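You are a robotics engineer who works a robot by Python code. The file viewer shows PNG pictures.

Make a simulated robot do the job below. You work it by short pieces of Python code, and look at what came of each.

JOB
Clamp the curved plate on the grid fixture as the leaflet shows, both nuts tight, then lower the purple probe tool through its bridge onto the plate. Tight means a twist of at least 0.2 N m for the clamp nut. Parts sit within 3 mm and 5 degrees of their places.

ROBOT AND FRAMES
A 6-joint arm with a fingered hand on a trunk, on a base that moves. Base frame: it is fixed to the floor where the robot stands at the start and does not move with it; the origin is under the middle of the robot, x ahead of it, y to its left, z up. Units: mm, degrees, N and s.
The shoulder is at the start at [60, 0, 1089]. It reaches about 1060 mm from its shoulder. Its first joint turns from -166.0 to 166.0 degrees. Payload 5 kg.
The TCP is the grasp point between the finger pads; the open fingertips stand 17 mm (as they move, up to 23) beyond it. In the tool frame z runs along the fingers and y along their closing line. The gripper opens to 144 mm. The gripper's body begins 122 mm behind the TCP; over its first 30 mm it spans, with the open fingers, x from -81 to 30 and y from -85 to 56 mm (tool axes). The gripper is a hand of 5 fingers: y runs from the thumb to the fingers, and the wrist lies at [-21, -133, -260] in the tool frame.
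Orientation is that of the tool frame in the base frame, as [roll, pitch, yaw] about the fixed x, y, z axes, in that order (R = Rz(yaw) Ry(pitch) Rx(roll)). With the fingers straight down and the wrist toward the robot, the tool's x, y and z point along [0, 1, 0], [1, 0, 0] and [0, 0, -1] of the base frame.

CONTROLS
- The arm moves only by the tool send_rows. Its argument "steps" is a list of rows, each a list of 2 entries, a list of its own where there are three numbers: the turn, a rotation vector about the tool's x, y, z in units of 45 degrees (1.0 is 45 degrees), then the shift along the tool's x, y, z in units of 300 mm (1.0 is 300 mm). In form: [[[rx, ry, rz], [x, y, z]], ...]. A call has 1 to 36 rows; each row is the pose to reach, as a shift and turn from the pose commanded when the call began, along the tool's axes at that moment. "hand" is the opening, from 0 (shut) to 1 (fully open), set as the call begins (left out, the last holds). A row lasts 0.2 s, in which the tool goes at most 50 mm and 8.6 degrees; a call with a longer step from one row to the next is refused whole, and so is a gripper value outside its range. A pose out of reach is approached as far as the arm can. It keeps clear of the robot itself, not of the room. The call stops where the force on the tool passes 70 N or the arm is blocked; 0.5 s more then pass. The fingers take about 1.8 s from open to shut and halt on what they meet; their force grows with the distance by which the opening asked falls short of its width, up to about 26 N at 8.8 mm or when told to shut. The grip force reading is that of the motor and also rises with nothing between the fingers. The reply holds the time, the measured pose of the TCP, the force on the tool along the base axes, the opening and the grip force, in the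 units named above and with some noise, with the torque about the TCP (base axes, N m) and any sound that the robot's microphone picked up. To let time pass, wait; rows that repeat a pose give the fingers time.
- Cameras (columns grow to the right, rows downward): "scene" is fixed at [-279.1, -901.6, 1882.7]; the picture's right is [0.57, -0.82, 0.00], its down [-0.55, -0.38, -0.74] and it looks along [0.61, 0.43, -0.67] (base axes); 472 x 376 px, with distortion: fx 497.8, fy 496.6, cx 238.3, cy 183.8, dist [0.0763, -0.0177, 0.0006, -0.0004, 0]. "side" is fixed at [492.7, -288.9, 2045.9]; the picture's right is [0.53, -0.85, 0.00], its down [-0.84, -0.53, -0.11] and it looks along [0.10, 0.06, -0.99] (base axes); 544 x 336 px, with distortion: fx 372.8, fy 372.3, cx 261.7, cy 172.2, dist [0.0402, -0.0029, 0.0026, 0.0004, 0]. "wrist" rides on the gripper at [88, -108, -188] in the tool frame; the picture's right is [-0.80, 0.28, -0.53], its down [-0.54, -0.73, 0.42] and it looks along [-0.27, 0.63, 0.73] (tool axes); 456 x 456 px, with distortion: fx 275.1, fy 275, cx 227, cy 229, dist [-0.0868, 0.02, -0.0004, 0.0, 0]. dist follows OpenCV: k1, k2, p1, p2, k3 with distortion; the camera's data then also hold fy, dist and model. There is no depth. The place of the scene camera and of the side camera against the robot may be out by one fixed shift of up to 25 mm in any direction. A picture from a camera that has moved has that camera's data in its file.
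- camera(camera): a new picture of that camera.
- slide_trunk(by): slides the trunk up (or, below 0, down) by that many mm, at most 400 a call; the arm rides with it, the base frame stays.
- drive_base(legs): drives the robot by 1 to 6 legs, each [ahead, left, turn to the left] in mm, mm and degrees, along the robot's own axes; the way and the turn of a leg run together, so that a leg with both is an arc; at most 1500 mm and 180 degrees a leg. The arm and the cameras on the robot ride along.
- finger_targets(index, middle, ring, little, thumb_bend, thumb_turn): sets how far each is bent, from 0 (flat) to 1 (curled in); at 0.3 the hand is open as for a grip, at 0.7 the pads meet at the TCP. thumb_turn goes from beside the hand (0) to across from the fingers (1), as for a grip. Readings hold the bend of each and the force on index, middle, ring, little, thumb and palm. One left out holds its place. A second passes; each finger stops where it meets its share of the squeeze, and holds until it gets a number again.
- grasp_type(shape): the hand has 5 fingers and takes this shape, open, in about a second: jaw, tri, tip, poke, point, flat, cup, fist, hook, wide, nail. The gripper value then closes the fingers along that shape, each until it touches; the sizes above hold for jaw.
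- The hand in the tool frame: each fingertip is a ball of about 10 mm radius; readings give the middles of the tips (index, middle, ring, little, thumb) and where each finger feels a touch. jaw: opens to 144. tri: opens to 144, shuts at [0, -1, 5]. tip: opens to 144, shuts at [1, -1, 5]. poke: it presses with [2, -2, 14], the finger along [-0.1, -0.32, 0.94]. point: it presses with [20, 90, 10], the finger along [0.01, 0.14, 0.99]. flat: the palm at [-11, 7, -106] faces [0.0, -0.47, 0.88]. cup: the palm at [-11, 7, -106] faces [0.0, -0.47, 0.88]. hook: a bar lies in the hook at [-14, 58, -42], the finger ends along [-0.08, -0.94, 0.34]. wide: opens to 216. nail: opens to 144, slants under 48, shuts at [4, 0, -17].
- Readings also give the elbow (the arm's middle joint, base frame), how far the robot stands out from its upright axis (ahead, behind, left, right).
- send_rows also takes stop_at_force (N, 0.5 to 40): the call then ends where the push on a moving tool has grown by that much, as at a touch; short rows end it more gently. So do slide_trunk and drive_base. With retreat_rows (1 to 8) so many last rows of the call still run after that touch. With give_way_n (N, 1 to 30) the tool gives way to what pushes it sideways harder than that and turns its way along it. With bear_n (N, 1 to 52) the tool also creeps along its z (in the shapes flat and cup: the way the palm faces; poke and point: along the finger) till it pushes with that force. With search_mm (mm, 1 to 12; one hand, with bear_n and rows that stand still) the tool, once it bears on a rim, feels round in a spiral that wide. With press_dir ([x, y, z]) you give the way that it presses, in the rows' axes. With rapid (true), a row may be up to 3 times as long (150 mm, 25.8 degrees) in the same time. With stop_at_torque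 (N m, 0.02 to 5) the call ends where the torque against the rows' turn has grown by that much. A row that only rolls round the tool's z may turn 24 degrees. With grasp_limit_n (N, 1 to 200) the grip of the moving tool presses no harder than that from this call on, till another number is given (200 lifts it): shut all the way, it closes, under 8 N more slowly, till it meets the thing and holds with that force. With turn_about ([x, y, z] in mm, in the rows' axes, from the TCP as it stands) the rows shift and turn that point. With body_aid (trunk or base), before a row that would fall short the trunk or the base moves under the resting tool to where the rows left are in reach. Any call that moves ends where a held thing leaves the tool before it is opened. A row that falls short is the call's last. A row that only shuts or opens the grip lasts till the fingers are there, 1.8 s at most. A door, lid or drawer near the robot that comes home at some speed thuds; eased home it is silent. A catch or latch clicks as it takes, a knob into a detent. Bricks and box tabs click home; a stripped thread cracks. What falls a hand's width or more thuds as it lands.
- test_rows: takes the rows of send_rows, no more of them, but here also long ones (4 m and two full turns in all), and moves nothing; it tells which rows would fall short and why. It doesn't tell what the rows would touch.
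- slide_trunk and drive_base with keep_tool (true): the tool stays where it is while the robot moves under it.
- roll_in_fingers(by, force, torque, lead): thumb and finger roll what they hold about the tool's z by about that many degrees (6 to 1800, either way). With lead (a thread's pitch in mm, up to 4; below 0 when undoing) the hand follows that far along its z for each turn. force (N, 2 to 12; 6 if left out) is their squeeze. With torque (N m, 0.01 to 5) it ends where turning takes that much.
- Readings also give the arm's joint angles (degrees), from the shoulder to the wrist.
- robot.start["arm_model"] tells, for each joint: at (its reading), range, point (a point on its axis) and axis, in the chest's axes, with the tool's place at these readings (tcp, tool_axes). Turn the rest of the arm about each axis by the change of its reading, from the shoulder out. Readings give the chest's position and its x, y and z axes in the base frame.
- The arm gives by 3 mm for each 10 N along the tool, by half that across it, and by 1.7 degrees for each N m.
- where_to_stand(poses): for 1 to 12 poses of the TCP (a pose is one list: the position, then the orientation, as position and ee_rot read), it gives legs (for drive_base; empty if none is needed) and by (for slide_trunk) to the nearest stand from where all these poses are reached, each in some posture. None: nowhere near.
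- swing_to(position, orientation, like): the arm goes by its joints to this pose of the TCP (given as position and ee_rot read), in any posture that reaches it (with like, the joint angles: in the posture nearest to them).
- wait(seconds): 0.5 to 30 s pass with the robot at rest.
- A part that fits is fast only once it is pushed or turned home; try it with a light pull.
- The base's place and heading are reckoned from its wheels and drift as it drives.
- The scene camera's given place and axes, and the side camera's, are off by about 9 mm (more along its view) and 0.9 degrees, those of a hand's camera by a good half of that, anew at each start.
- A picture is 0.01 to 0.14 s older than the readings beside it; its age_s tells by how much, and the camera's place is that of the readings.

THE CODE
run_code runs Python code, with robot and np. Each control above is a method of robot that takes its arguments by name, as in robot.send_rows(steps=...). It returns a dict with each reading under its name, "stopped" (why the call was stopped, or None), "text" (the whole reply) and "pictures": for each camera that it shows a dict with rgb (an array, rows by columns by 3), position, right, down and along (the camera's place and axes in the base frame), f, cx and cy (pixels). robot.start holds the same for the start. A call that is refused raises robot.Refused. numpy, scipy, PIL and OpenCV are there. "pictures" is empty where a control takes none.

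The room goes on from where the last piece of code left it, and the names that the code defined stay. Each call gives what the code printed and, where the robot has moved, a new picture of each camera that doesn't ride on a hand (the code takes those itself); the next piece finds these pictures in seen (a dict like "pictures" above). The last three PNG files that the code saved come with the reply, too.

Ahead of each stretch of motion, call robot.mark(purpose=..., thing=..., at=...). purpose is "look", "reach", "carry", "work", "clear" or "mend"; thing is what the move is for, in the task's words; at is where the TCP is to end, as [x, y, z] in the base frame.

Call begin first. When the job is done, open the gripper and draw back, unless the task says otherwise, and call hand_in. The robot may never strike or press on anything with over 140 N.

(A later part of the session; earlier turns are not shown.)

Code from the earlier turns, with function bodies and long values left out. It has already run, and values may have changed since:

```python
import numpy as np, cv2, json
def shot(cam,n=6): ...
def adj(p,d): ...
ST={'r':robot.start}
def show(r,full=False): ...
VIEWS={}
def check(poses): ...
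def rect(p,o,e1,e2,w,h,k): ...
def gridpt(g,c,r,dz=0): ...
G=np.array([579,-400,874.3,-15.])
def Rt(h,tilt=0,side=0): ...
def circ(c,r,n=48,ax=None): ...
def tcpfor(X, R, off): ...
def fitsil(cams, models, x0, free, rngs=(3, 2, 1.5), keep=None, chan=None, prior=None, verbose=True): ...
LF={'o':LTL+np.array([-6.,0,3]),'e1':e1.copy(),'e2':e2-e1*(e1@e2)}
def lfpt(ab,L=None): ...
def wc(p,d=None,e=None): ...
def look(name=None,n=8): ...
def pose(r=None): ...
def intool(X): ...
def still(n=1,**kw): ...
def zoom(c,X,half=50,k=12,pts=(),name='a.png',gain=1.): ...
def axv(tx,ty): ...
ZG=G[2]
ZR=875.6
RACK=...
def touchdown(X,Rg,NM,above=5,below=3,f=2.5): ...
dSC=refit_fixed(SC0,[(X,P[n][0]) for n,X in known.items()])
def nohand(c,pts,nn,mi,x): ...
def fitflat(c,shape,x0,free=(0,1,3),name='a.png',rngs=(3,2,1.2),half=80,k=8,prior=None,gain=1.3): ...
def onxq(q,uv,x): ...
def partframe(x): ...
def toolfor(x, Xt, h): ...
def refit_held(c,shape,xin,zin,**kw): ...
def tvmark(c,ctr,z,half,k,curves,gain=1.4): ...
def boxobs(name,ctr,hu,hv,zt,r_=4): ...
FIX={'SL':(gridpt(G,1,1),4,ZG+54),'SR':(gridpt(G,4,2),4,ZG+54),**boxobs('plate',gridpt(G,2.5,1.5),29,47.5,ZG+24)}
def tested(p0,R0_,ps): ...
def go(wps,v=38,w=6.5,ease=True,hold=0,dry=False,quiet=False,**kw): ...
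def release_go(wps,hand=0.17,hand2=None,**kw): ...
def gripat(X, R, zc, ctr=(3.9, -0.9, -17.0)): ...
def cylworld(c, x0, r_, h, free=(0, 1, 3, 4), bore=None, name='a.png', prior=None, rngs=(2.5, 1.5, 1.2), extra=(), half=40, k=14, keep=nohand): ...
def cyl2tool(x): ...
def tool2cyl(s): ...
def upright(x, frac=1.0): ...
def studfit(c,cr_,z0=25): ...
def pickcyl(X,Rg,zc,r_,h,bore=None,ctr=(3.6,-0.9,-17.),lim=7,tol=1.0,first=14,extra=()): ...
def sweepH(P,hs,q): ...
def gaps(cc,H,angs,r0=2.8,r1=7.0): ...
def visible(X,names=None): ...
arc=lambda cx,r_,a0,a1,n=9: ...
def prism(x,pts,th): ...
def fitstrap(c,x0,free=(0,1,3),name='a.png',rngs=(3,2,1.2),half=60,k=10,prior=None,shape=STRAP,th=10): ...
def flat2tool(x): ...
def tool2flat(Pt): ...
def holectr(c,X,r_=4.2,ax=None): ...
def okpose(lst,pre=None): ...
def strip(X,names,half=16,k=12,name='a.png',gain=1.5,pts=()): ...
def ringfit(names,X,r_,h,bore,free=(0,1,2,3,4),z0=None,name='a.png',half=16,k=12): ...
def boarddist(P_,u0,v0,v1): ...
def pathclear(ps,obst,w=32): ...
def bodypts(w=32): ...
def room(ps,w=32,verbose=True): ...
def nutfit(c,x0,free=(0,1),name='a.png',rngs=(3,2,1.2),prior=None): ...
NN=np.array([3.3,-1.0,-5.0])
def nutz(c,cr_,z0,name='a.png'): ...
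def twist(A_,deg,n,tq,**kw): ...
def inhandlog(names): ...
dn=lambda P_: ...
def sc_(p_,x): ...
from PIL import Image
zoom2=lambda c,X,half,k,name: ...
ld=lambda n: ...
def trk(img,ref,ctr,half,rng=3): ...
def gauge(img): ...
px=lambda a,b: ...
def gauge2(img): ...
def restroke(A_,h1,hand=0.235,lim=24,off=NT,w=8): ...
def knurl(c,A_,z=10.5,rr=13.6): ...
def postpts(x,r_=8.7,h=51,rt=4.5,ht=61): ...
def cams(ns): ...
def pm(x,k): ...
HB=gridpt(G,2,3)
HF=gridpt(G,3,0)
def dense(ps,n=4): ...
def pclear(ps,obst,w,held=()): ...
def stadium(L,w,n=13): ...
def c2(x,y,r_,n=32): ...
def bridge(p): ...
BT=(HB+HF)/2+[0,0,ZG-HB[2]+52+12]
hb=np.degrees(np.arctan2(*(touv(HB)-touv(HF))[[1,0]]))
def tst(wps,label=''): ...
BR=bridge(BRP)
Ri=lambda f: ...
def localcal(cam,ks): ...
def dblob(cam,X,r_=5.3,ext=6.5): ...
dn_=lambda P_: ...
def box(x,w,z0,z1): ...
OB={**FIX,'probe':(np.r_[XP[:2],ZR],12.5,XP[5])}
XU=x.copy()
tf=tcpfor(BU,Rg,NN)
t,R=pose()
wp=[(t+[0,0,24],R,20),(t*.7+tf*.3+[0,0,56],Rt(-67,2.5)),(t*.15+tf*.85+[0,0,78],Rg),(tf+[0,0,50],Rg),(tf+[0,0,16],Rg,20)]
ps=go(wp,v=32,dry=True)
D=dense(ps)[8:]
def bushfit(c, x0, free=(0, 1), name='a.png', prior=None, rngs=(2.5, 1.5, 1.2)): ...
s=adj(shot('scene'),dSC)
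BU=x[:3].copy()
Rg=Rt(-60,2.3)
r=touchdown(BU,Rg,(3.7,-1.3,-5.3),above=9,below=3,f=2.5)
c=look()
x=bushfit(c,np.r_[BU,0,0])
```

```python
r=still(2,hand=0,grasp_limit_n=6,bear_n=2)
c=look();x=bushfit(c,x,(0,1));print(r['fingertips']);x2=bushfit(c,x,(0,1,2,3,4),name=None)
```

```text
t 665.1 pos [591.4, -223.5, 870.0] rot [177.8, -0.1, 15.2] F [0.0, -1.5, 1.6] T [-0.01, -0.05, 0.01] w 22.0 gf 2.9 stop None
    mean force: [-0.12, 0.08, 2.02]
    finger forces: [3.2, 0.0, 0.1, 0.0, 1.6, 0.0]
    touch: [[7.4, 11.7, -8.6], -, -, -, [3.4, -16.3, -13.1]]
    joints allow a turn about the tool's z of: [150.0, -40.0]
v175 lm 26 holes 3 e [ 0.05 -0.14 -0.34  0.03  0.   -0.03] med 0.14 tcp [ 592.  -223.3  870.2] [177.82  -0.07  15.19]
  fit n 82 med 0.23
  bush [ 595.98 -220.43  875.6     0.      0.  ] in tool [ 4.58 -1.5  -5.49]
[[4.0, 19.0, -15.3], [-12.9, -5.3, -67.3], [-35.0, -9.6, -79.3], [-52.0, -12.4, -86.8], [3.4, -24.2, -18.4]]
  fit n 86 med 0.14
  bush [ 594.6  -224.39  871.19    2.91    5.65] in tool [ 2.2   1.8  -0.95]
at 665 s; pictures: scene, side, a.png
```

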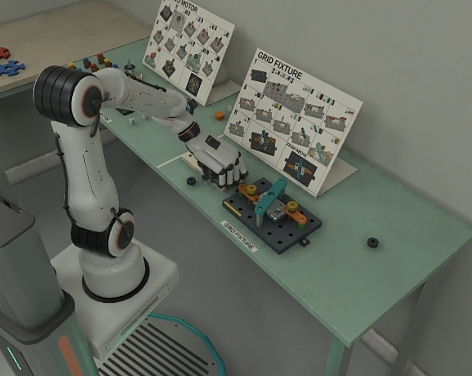

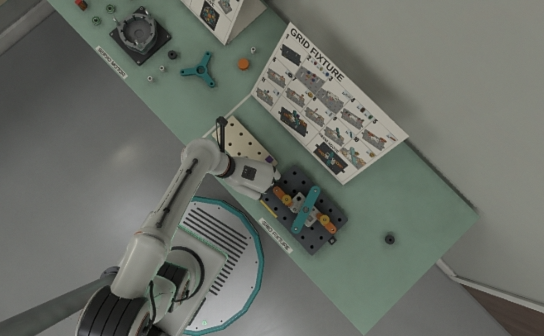

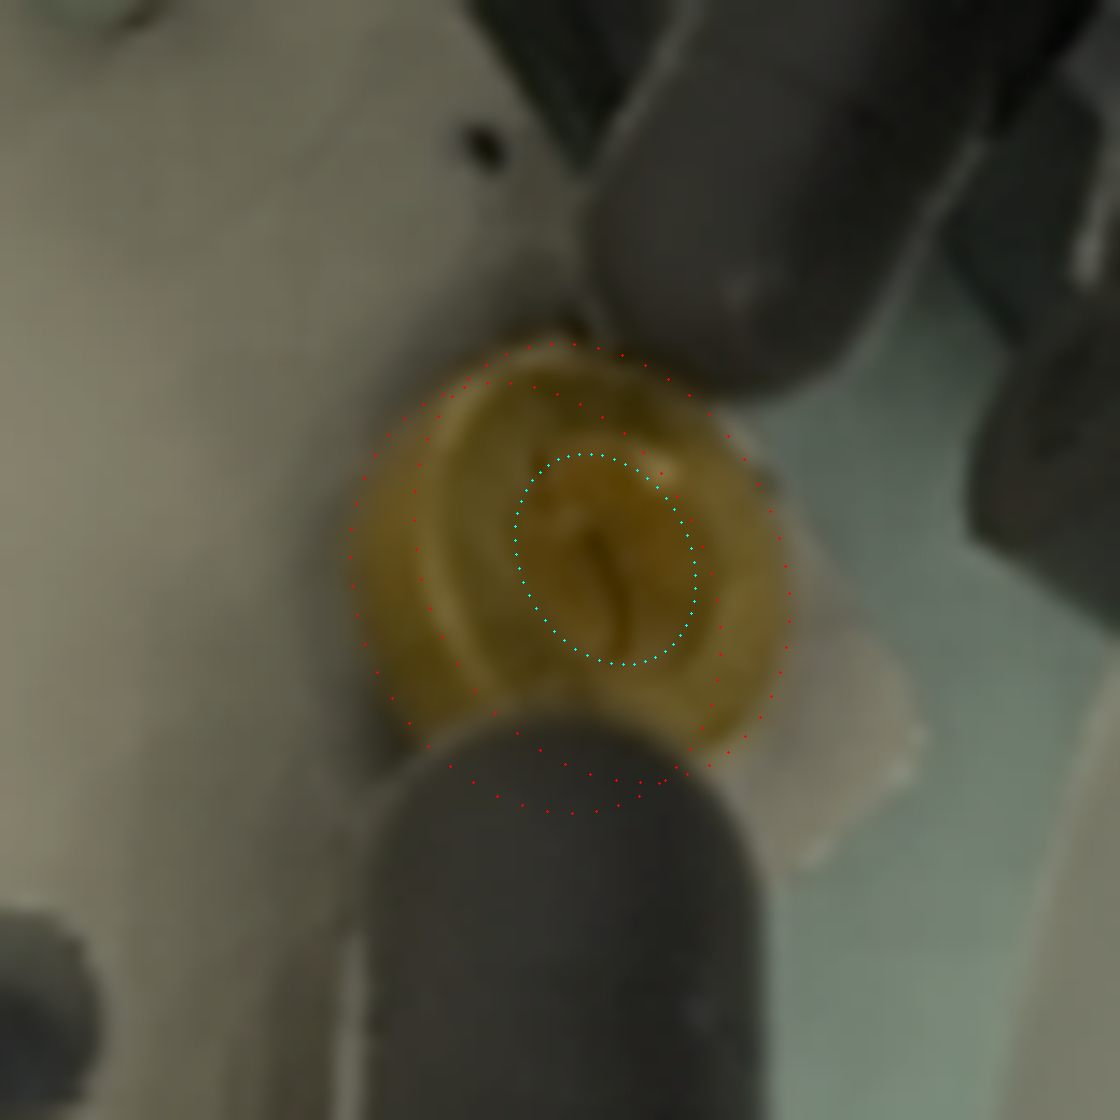

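```python
r=still(1,hand=0,grasp_limit_n=6)
c=look();x=bushfit(c,x,(0,1),name='b.png');print(r['fingertips']);sb=cyl2tool(x)
assert r['gripper_force']>4.5
robot.mark(purpose='carry',thing='brass bush',at=list(map(float,tcpfor(BT,Rt(-71),NN))))
t,R=pose()
r=go([(t+[0,0,24],R)],v=4.5,quiet=True)
c=look();x=bushfit(c,tool2cyl(sb),(0,1,3,4));print(r['fingertips'])
```

```text
t 665.8 pos [591.4, -223.2, 870.0] rot [177.8, -0.1, 15.2] F [0.3, -0.3, 2.0] T [0.02, -0.01, 0.0] w 19.2 gf 6.0 stop None
    mean force: [0.26, -0.25, 1.34]
    finger forces: [4.7, 0.0, 0.0, 0.0, 4.9, 0.0]
    touch: [[3.4, 11.0, -12.5], -, -, -, [2.5, -15.0, -13.9]]
    joints allow a turn about the tool's z of: [150.0, -40.0]
v176 lm 26 holes 3 e [ 0.04 -0.29 -0.31  0.03 -0.   -0.02] med 0.17 tcp [ 592.1 -223.2  870.2] [177.84  -0.07  15.2 ]
  fit n 76 med 0.28
  bush [ 595.79 -219.8   875.6     0.      0.  ] in tool [ 4.5  -2.05 -5.49]
[[4.3, 17.5, -15.9], [-12.1, -5.3, -75.6], [-35.3, -10.6, -85.6], [-51.3, -9.8, -94.0], [2.7, -22.9, -17.7]]
t 667.5 pos [592.7, -222.7, 893.6] rot [177.8, 0.0, 15.2] F [0.5, 0.2, -0.9] T [-0.03, -0.03, -0.01] w 16.8 gf 3.0 stop None
    finger forces: [2.4, 0.0, 0.1, 0.1, 2.5, 0.0]
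    touch: [[3.4, 10.7, -6.8], -, -, -, [3.2, -14.3, -6.4]]
    joints allow a turn about the tool's z of: [150.0, -50.0]
v177 lm 34 holes 3 e [-0.29 -0.34 -0.5   0.02  0.05  0.  ] med 0.17 tcp [ 592.6 -222.7  893.4] [177.85  -0.02  15.2 ]
  fit n 64 med 0.25
  bush [ 597.4  -218.12  898.84  -17.51  -11.66] in tool [ 5.81 -3.   -5.53]
[[4.3, 17.5, -15.9], [-12.4, -5.0, -77.7], [-36.2, -8.8, -87.5], [-51.4, -10.0, -96.1], [1.4, -21.4, -18.2]]
at 668 s; pictures: scene, side, b.png, a.png
```

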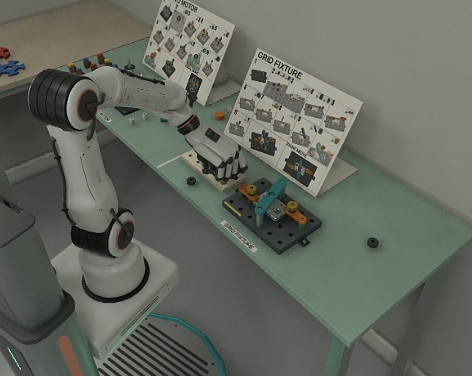

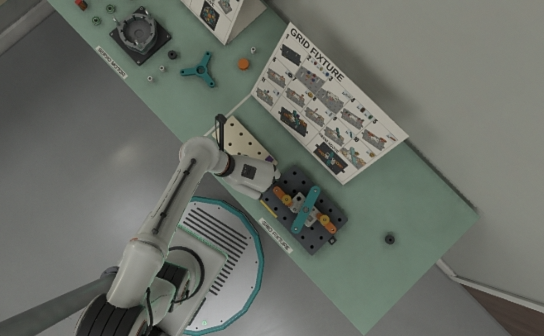

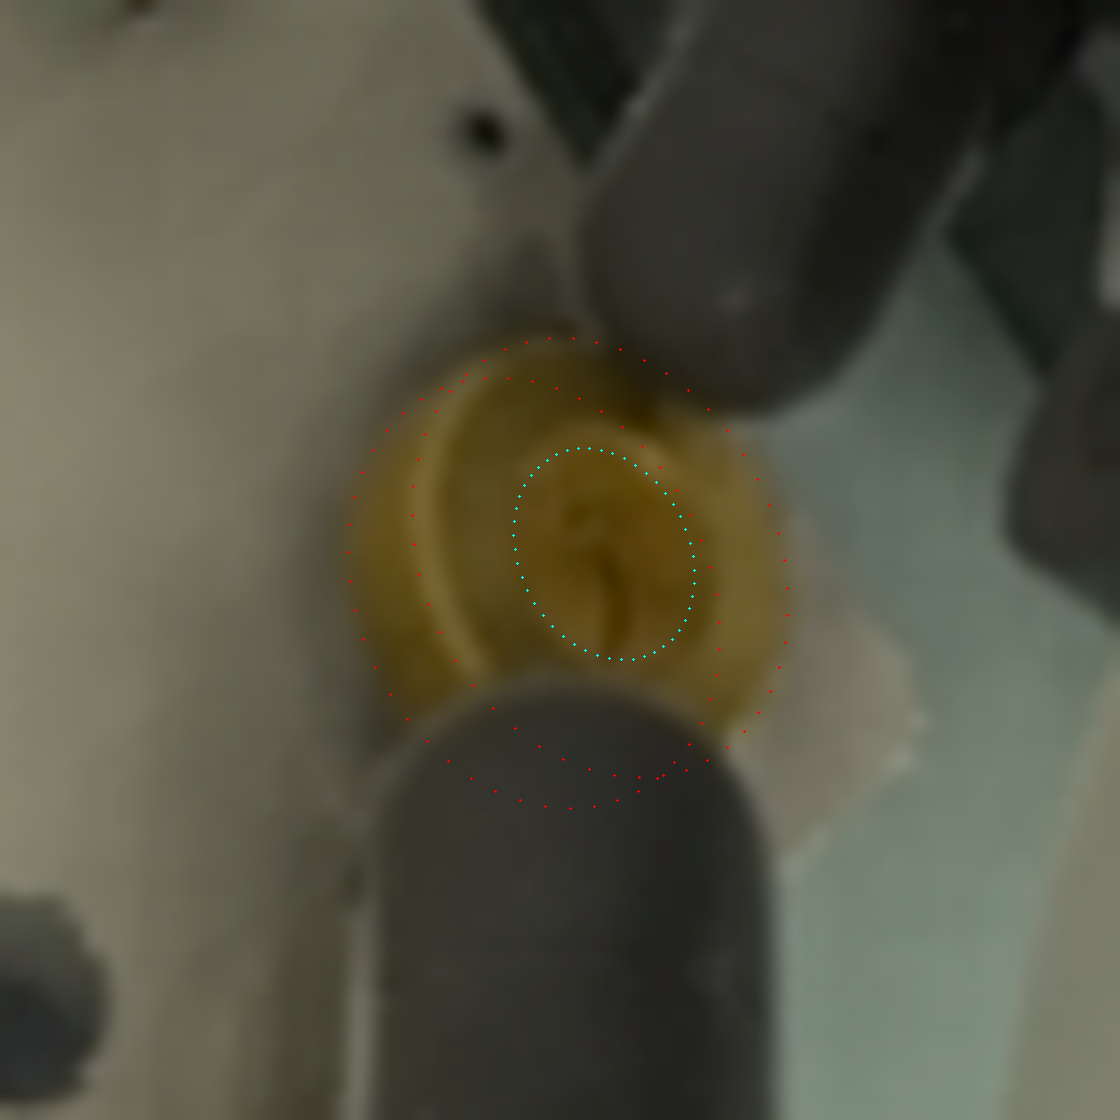

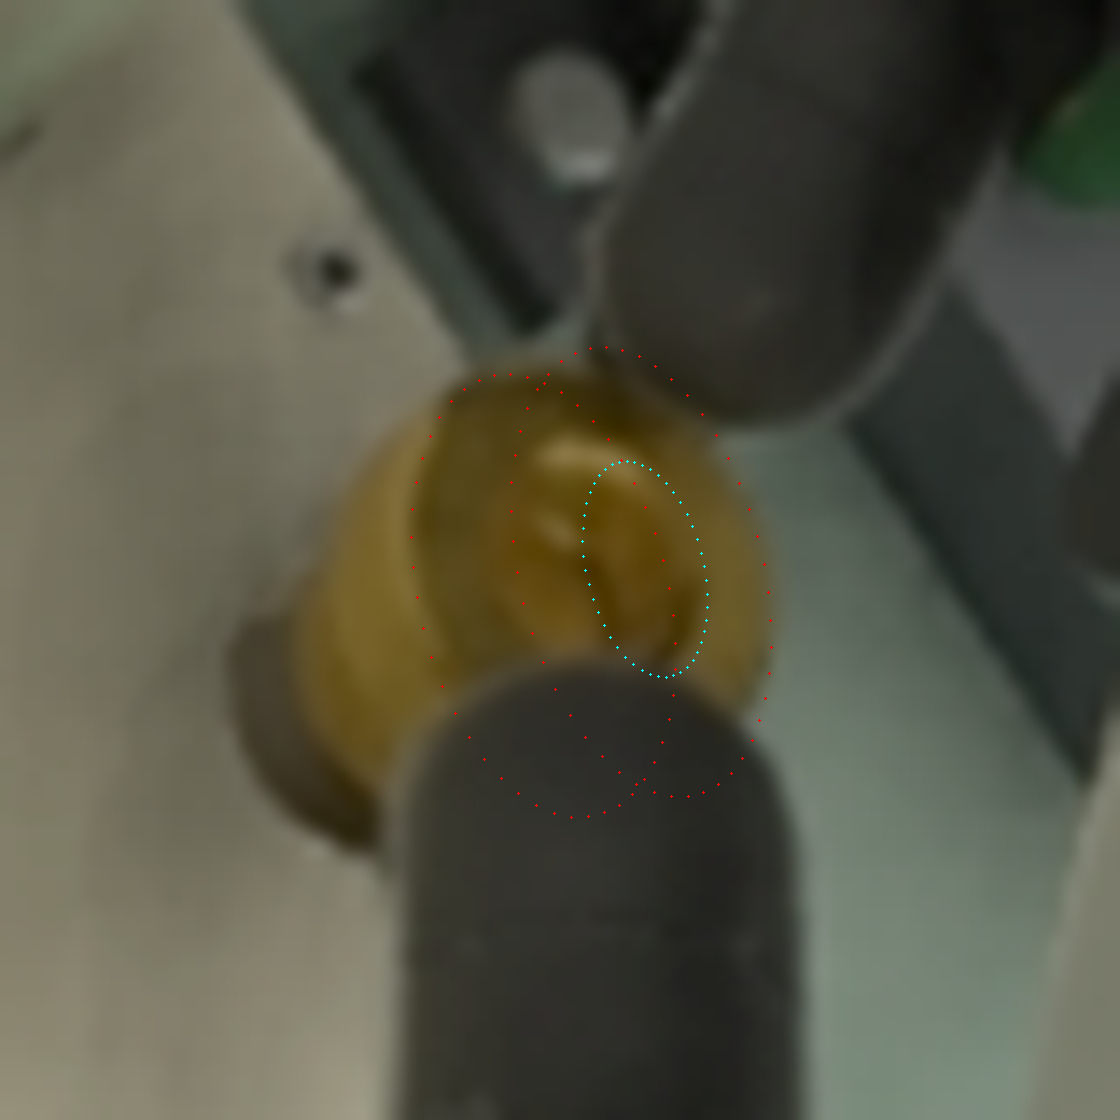

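```python
c1=c;c=look()
d=np.abs(c['rgb'].astype(float)-c1['rgb'].astype(float))[200:265,180:260].mean();print('change',d.round(2))
t,R=pose()
for dz in (2,3,4,5):
    x0=np.r_[t+R@np.array([3.6,-1.8,-5.5+dz]),0,0];x=bushfit(c,x0,(0,1),name=None,rngs=(2,1.5,1.2))
x0=np.r_[t+R@np.array([3.6,-1.8,-2.5]),0,0];x=bushfit(c,x0,(0,1,2,3,4),name=None,rngs=(2,1.5,1.2),prior={0:.5,1:.5,3:3,4:3})
a=axv(*x[3:5]);zoom(c,x[:3],36,16,[np.r_[circ(x[:3]+a,12.88,ax=a),circ(x[:3]+a*7.88,12.88,ax=a)],circ(x[:3]+a*7.88,6.2,ax=a),circ(x[:3]-a*12,8.6,ax=a),circ(BU,9.2)],'a.png',1.5)
zoom(c,x[:3],36,16,[],'b.png',1.5)
```

```text
v178 lm 34 holes 3 e [-0.29 -0.34 -0.5   0.02  0.05  0.  ] med 0.17 tcp [ 592.6 -222.7  893.4] [177.85  -0.02  15.2 ]
change 0.7
  fit n 45 med 0.33
  bush [ 594.38 -222.47  896.86    0.      0.  ] in tool [ 1.75  0.33 -3.42]
  fit n 81 med 0.12
  bush [ 596.94 -218.34  895.86    0.      0.  ] in tool [ 5.31 -3.01 -2.54]
  fit n 80 med 0.16
  bush [ 596.68 -219.11  894.86    0.      0.  ] in tool [ 4.85 -2.38 -1.52]
  fit n 79 med 0.21
  bush [ 596.41 -219.87  893.86    0.      0.  ] in tool [ 4.39 -1.75 -0.5 ]
  fit n 87 med 0.14
  bush [ 596.38 -219.76  894.13    1.87    1.38] in tool [ 4.4  -1.86 -0.78]
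at 668 s; pictures: a.png, b.png
```

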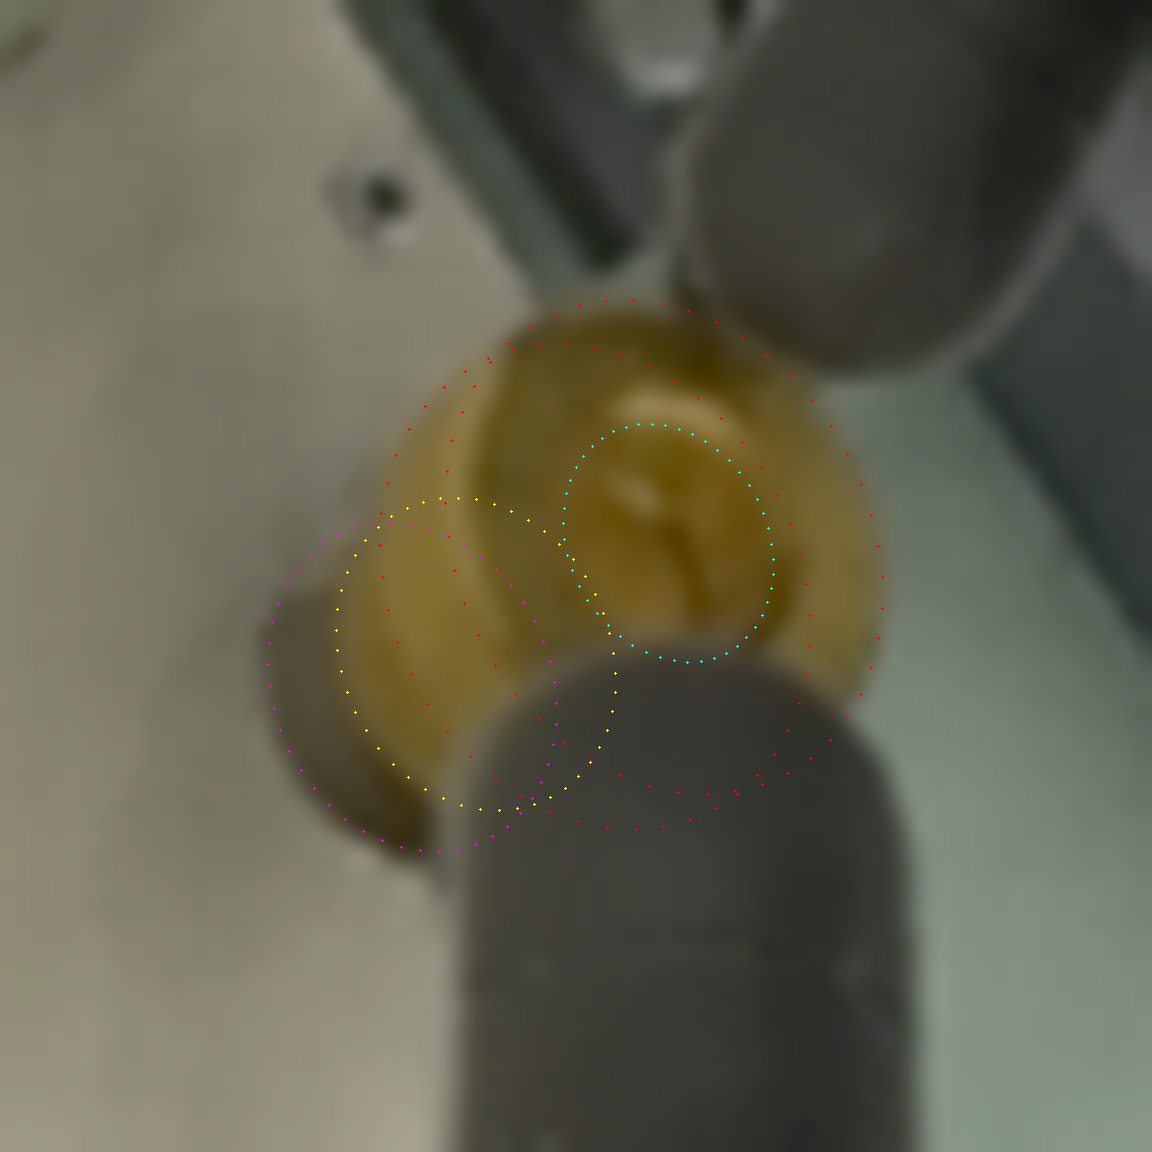

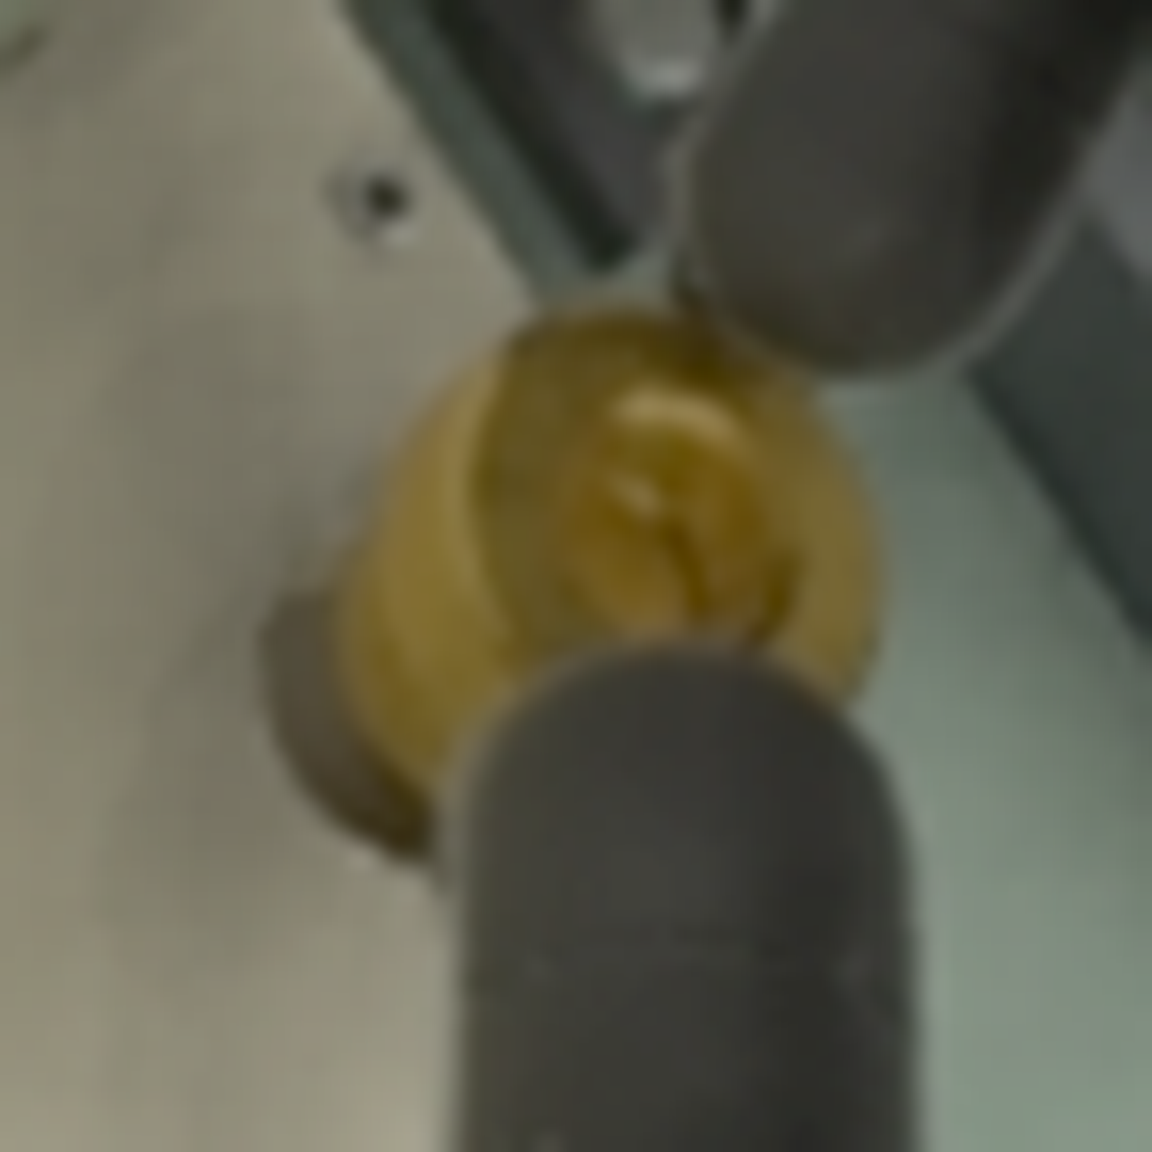

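```python
sb=cyl2tool(x)
r=show(robot.wait(seconds=1.0))
c1=c;c=look();d=np.abs(c['rgb'].astype(float)-c1['rgb'].astype(float))[200:265,180:260].mean();print('change',d.round(2),r['fingertips'])
x=bushfit(c,tool2cyl(sb),(2,),name='a.png',rngs=(2,1.5,1.2))
```

```text
t 668.5 pos [592.7, -222.7, 893.5] rot [177.8, 0.0, 15.2] F [1.1, 0.3, -1.1] T [0.02, 0.0, -0.01] w 16.8 gf 2.4 stop None
    mean force: [-0.33, 0.08, -0.37]
    finger forces: [2.3, 0.0, 0.0, 0.1, 2.2, 0.0]
    touch: [[2.9, 11.3, -6.7], -, -, -, [2.8, -14.3, -6.6]]
v179 lm 35 holes 3 e [-0.14 -0.2   0.06  0.02  0.04  0.  ] med 0.13 tcp [ 592.8 -222.6  893.9] [177.84  -0.03  15.19]
change 1.31 [[4.3, 17.5, -15.9], [-11.8, -4.2, -75.8], [-36.2, -8.1, -87.3], [-52.5, -10.2, -95.4], [1.4, -21.4, -18.2]]
  fit n 80 med 0.12
  bush [ 596.58 -219.62  894.59    1.86    1.39] in tool [ 4.4  -1.86 -0.77]
at 669 s; pictures: scene, side, a.png
```

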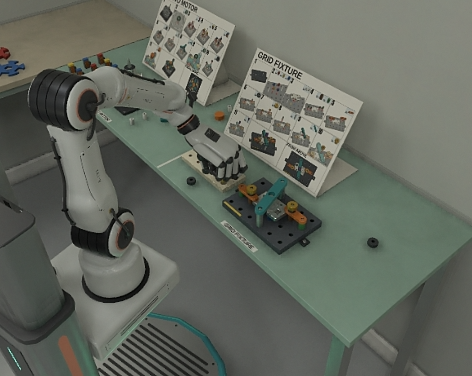

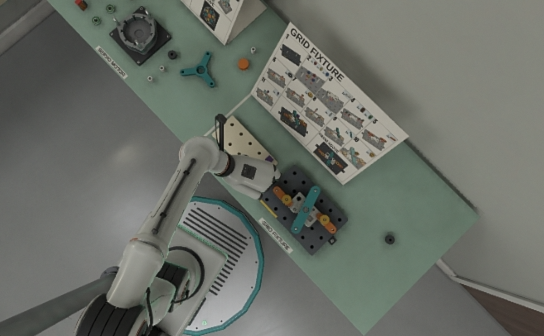

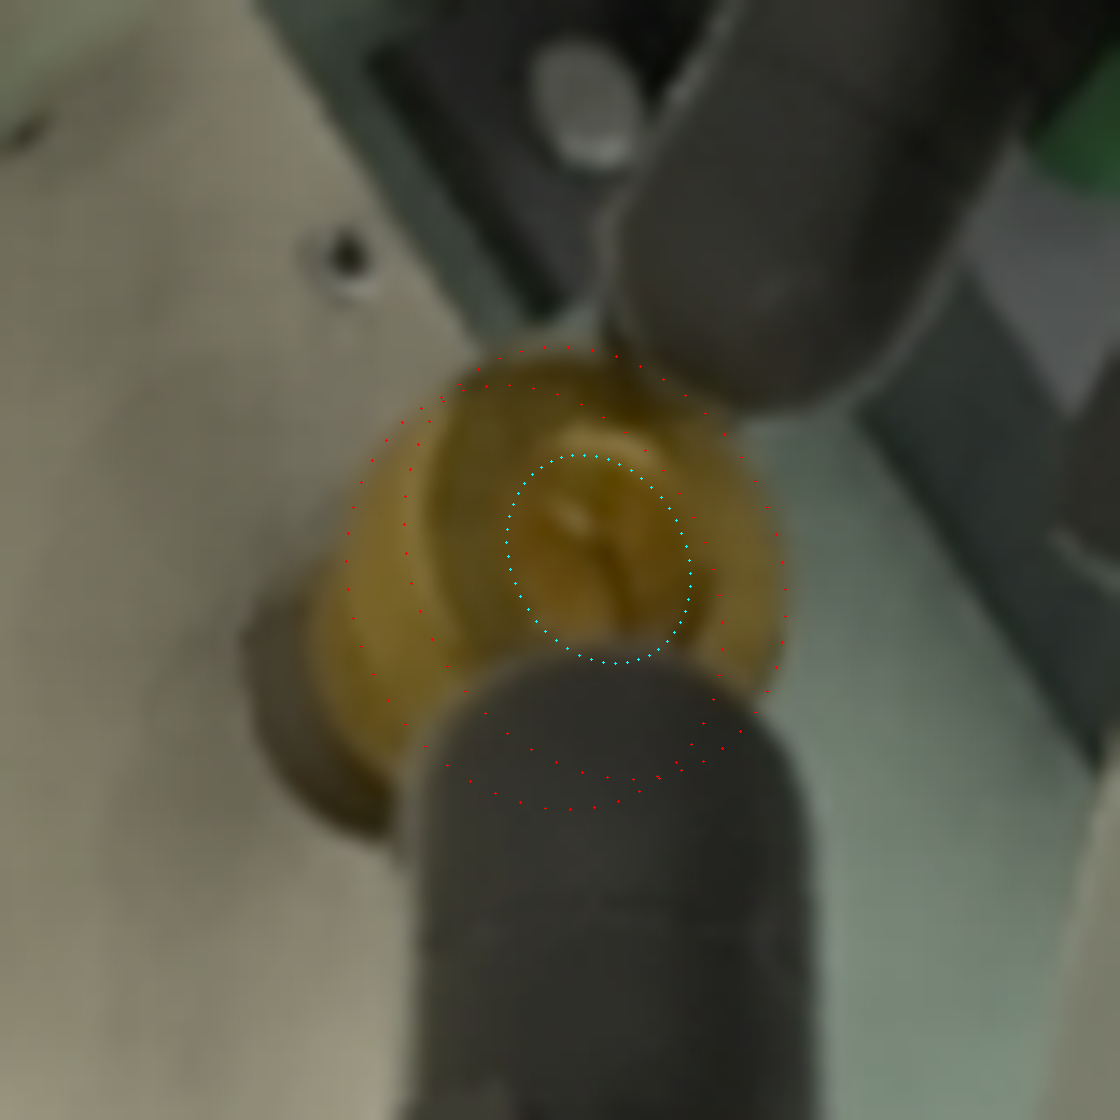

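```python
sb=cyl2tool(x);t,R=pose();Rp=Rt(-62,2.2);tp=tcpfor(BT,Rp,sb[0])
zt=tp[2]+32
wp=[(np.r_[(t*.97+tp*.03)[:2],t[2]+42],R,14),(np.r_[(t*.72+tp*.28)[:2],zt-3],R),(np.r_[(t*.25+tp*.75)[:2],zt],Rp),(tp+[0,0,19],Rp,12)]
ps=go(wp,v=18,dry=True);pclear(ps,{**OB,**FIX},19,[((4.4,-1.8,-2),(4.4,-1.8,3),9),((-2,-1.8,-4),(10,-1.8,-4),8)])
r=go(wp,v=18,quiet=True)
c=look();x=bushfit(c,tool2cyl(sb),(2,),name=None,rngs=(2,1.5,1.2));print(r['fingertips'])
xb=fitstrap(c,np.r_[BT-[0,0,.3],hb-90,0,0],(0,1,3),name='b.png',half=110,k=6,shape=BR[:3],th=11.74)
a=axv(*x[3:5]);zoom(c,x[:3],36,16,[np.r_[circ(x[:3]+a,12.88,ax=a),circ(x[:3]+a*7.88,12.88,ax=a)],circ(x[:3]+a*7.88,6.2,ax=a),circ(x[:3]-a*12,8.6,ax=a),circ(xb[:3],9.2)],'a.png',1.5)
print('bottom',(x[:3]-a*12).round(2),'hole',xb[:3].round(2),BT)
```

```text
rows 17 ikerr 0.0 maxdq 3 minJ2 -17.0 minJ6 61.0 maxJ4 133.0 qend [ 17. -15.   0. 130. -60.  61.  67.]
[('br4', 6.2), ('br5', 6.2), ('br3', 7.8), ('br6', 7.8), ('br7', 17.0)]
t 672.4 pos [567.9, -405.5, 962.5] rot [178.1, -0.2, 13.2] F [-0.2, 0.0, -0.2] T [0.01, -0.03, 0.03] w 16.4 gf 6.0 stop None
    finger forces: [5.4, 0.0, 0.0, 0.0, 5.4, 0.0]
    touch: [[1.6, 11.2, -7.2], -, -, -, [3.4, -14.6, -6.5]]
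    joints allow a turn about the tool's z of: [180.0, -30.0]
v180 lm 15 holes 8 e [ 0.65  0.31  0.01  0.01 -0.   -0.  ] med 0.3 tcp [ 568.5 -404.7  961.9] [178.09  -0.19  13.23]
  fit n 79 med 0.22
  bush [ 572.35 -401.91  961.76    1.81    1.05] in tool [ 4.39 -1.89  0.12]
[[4.5, 17.1, -16.4], [-12.0, -4.2, -82.9], [-35.1, -6.3, -92.7], [-52.2, -8.6, -100.2], [1.4, -21.4, -18.2]]
  fit n 241 med 0.19
  part [ 656.99 -238.77  943.58] [-71.08   0.     0.  ]
bottom [ 571.97 -402.13  949.77] hole [ 572.81 -400.67  943.58] [ 572.52555822 -401.01942332  943.88190065]
at 672 s; pictures: scene, side, b.png, a.png
```

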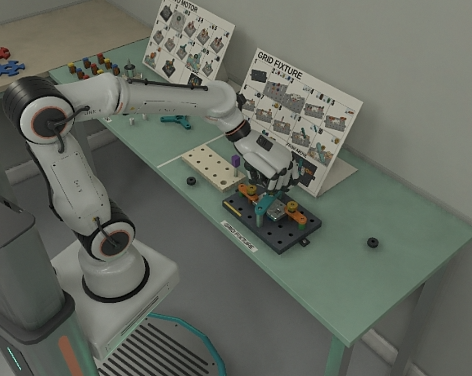

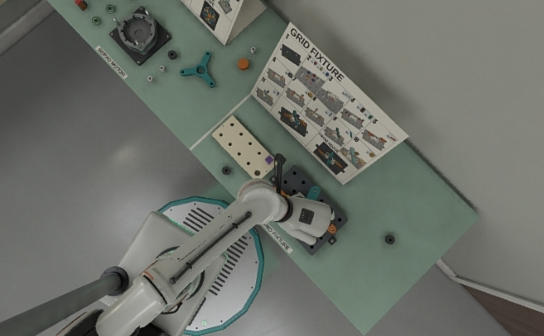

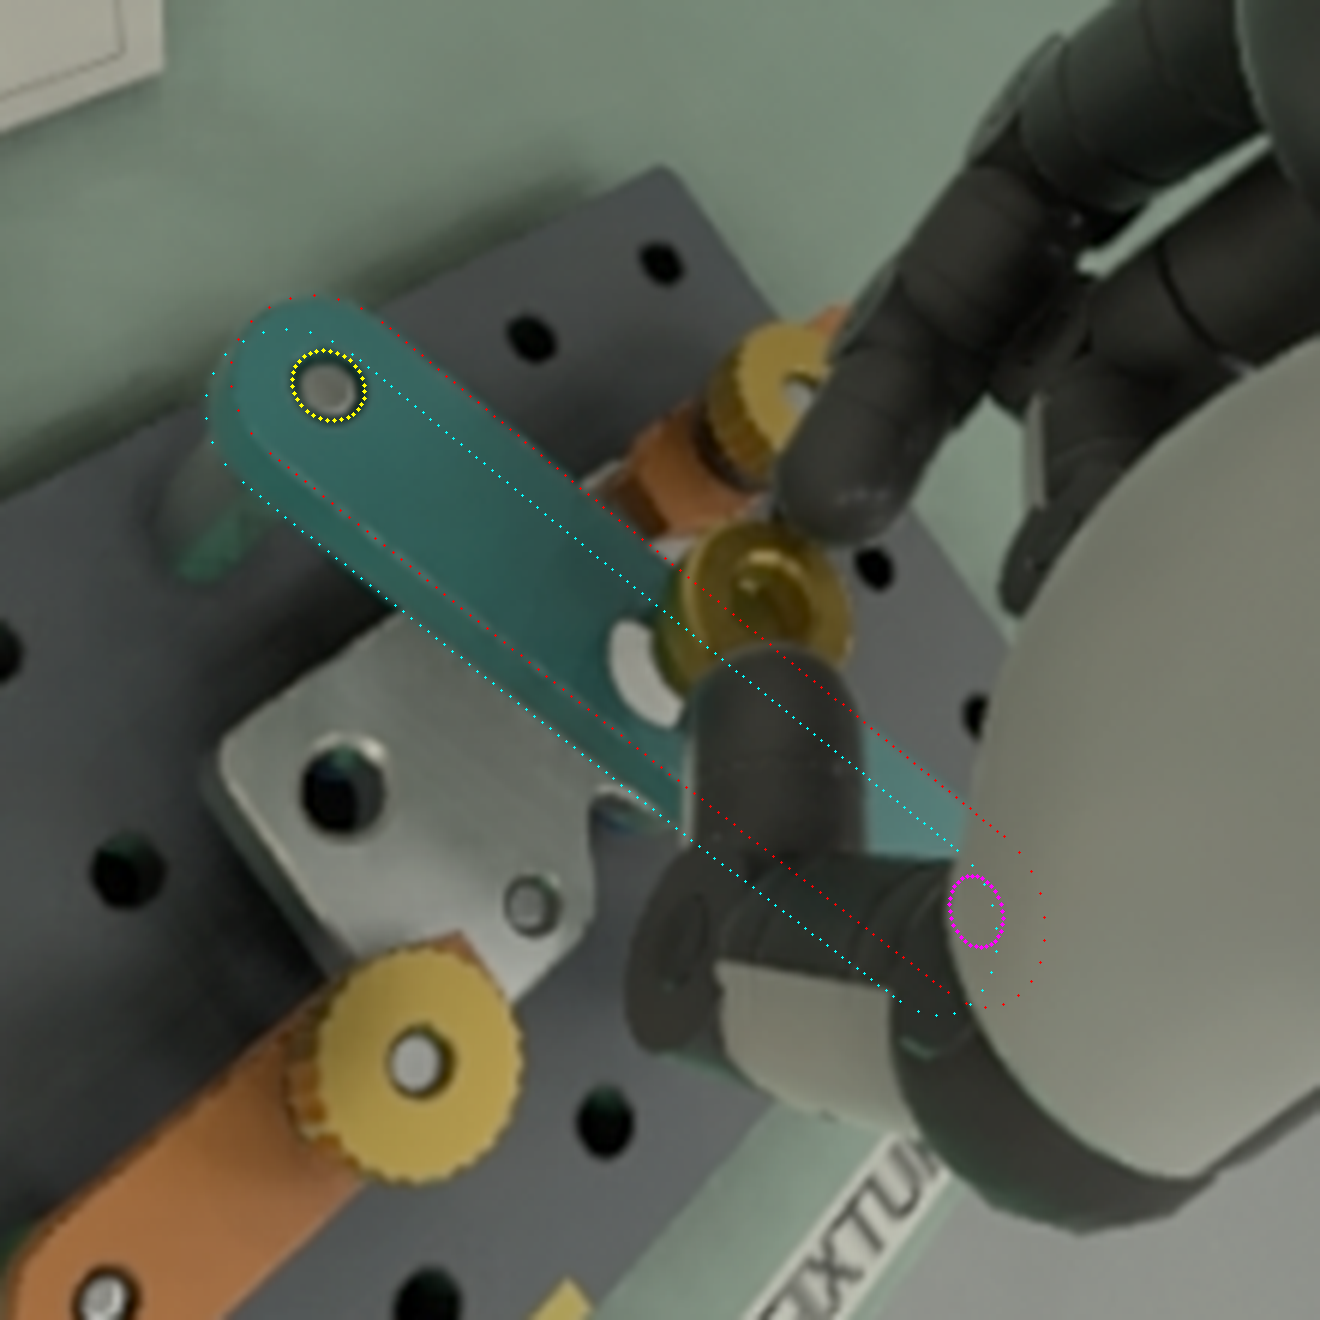

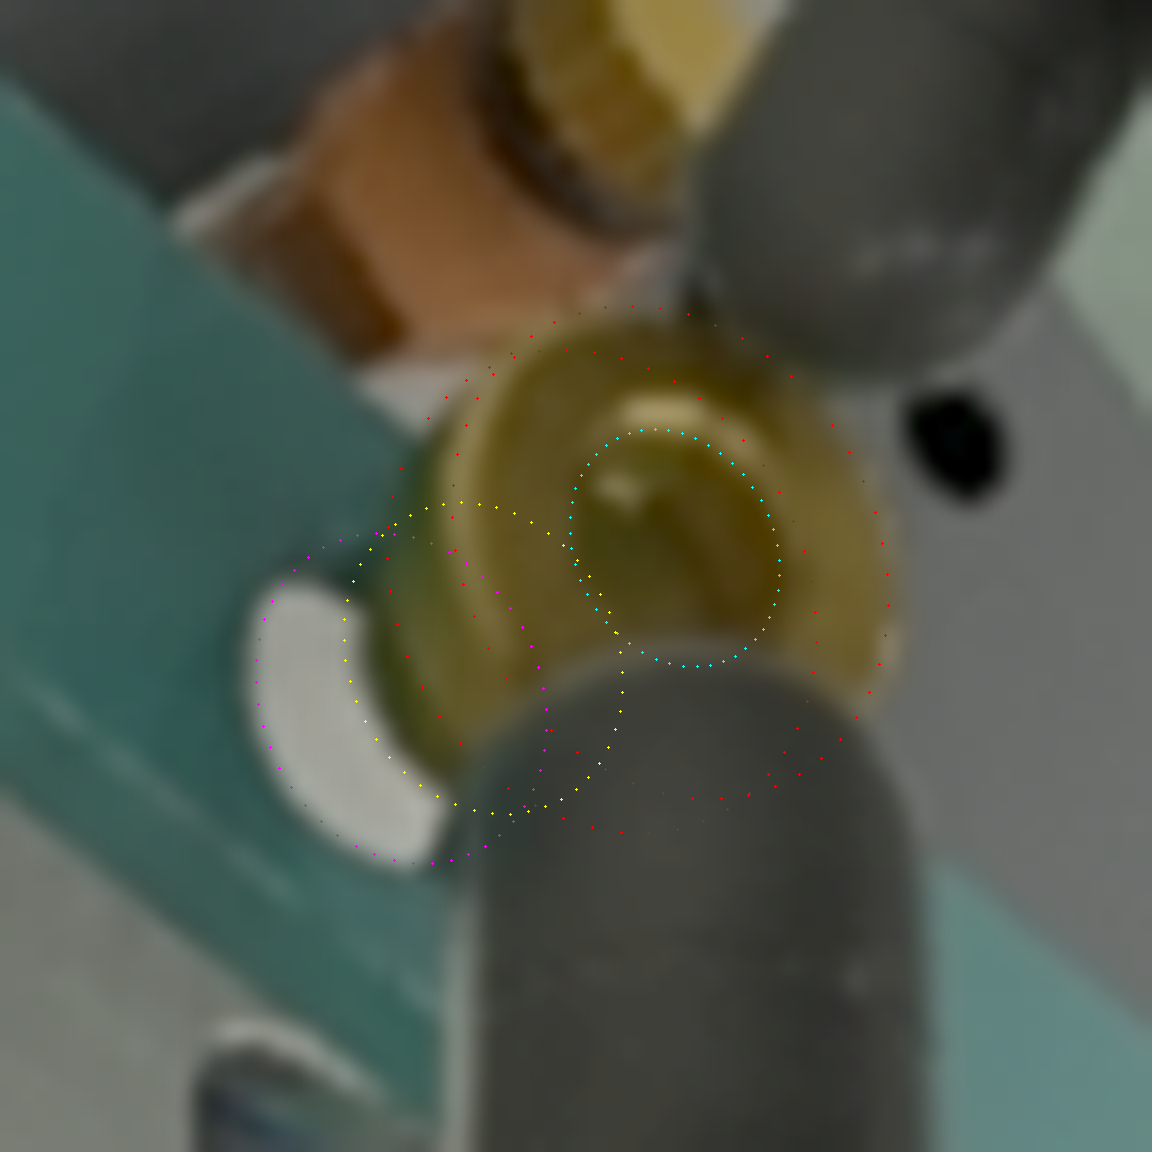

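```python
def bushm(p):
    # p: tool x,y,z of flange underside, lean x,y (base), bottom radius, length
    t,R=pose();o=t+R@p[:3];a=axv(p[3],p[4])
    return o,a
msb=[lambda p:(lambda o,a:np.r_[circ(o+a,12.88,ax=a),circ(o+a*7.6,12.88,ax=a),circ(o-a*p[6],p[5],ax=a)])(*bushm(p)),
     lambda p:(lambda o,a:circ(o+a*7.88,6.4,ax=a))(*bushm(p))]
for cc,nm in ((c,'now'),):
    for L,rb in ((11,8.5),(12,7.7),(9,8.7)):
        p=fitsil([cc],msb,np.r_[4.4,-1.8,-.3,1,1,rb,L],(0,1,2,3,4),keep=nohand,rngs=(2,1.5,1.2),prior={0:1,1:.3,3:4,4:4});o,a=bushm(p);print(p.round(2),'bottom',(o-a*L).round(2))
p=fitsil([c],msb,np.r_[4.4,-1.8,-.3,1,1,8.5,11],(0,1,2,3,4),keep=nohand,rngs=(2,1.5,1.2),prior={0:1,1:.3,3:4,4:4})
hh=fitsil([c],[lambda x:circ(x[:3],9.2)],np.r_[xb[:3]],(0,1),keep=lambda c_,pts,nn,mi,x:(nn[:,0]<-.2)&(nn[:,1]>-.4)&nohand(c_,pts,nn,mi,x),rngs=(1.5,1.2));print(hh.round(2),xb[:3].round(2))
zoom(c,bushm(p)[0],36,16,[m(p) for m in msb]+[circ(hh,9.2)],'a.png',1.5)
cs=[n for n in VIEWS if n in ('v119','v120','v133','v134','v145','v146','v160','v161')]
Image.fromarray(np.concatenate([rect(wc(VIEWS[n]),lfpt([380,112])[0],LF['e1'],LF['e2'],40,40,12) for n in ('v171','v180','v173')],1)).save('b.png')
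```

```text
fit n 88 med 0.18
[ 3.51 -1.7   0.96  2.06 -0.02  8.5  11.  ] bottom [ 571.14 -402.32  949.93]
  fit n 90 med 0.16
[ 3.67 -1.84  0.76  1.75 -0.52  7.7  12.  ] bottom [ 571.29 -402.03  949.13]
  fit n 90 med 0.19
[ 5.29 -4.14 -2.63  2.22 -3.62  8.7   9.  ] bottom [ 572.33 -398.86  955.47]
  fit n 88 med 0.18
  fit n 15 med 0.05
[ 573.13 -400.36  943.58] [ 572.81 -400.67  943.58]
at 672 s; pictures: a.png, b.png
```

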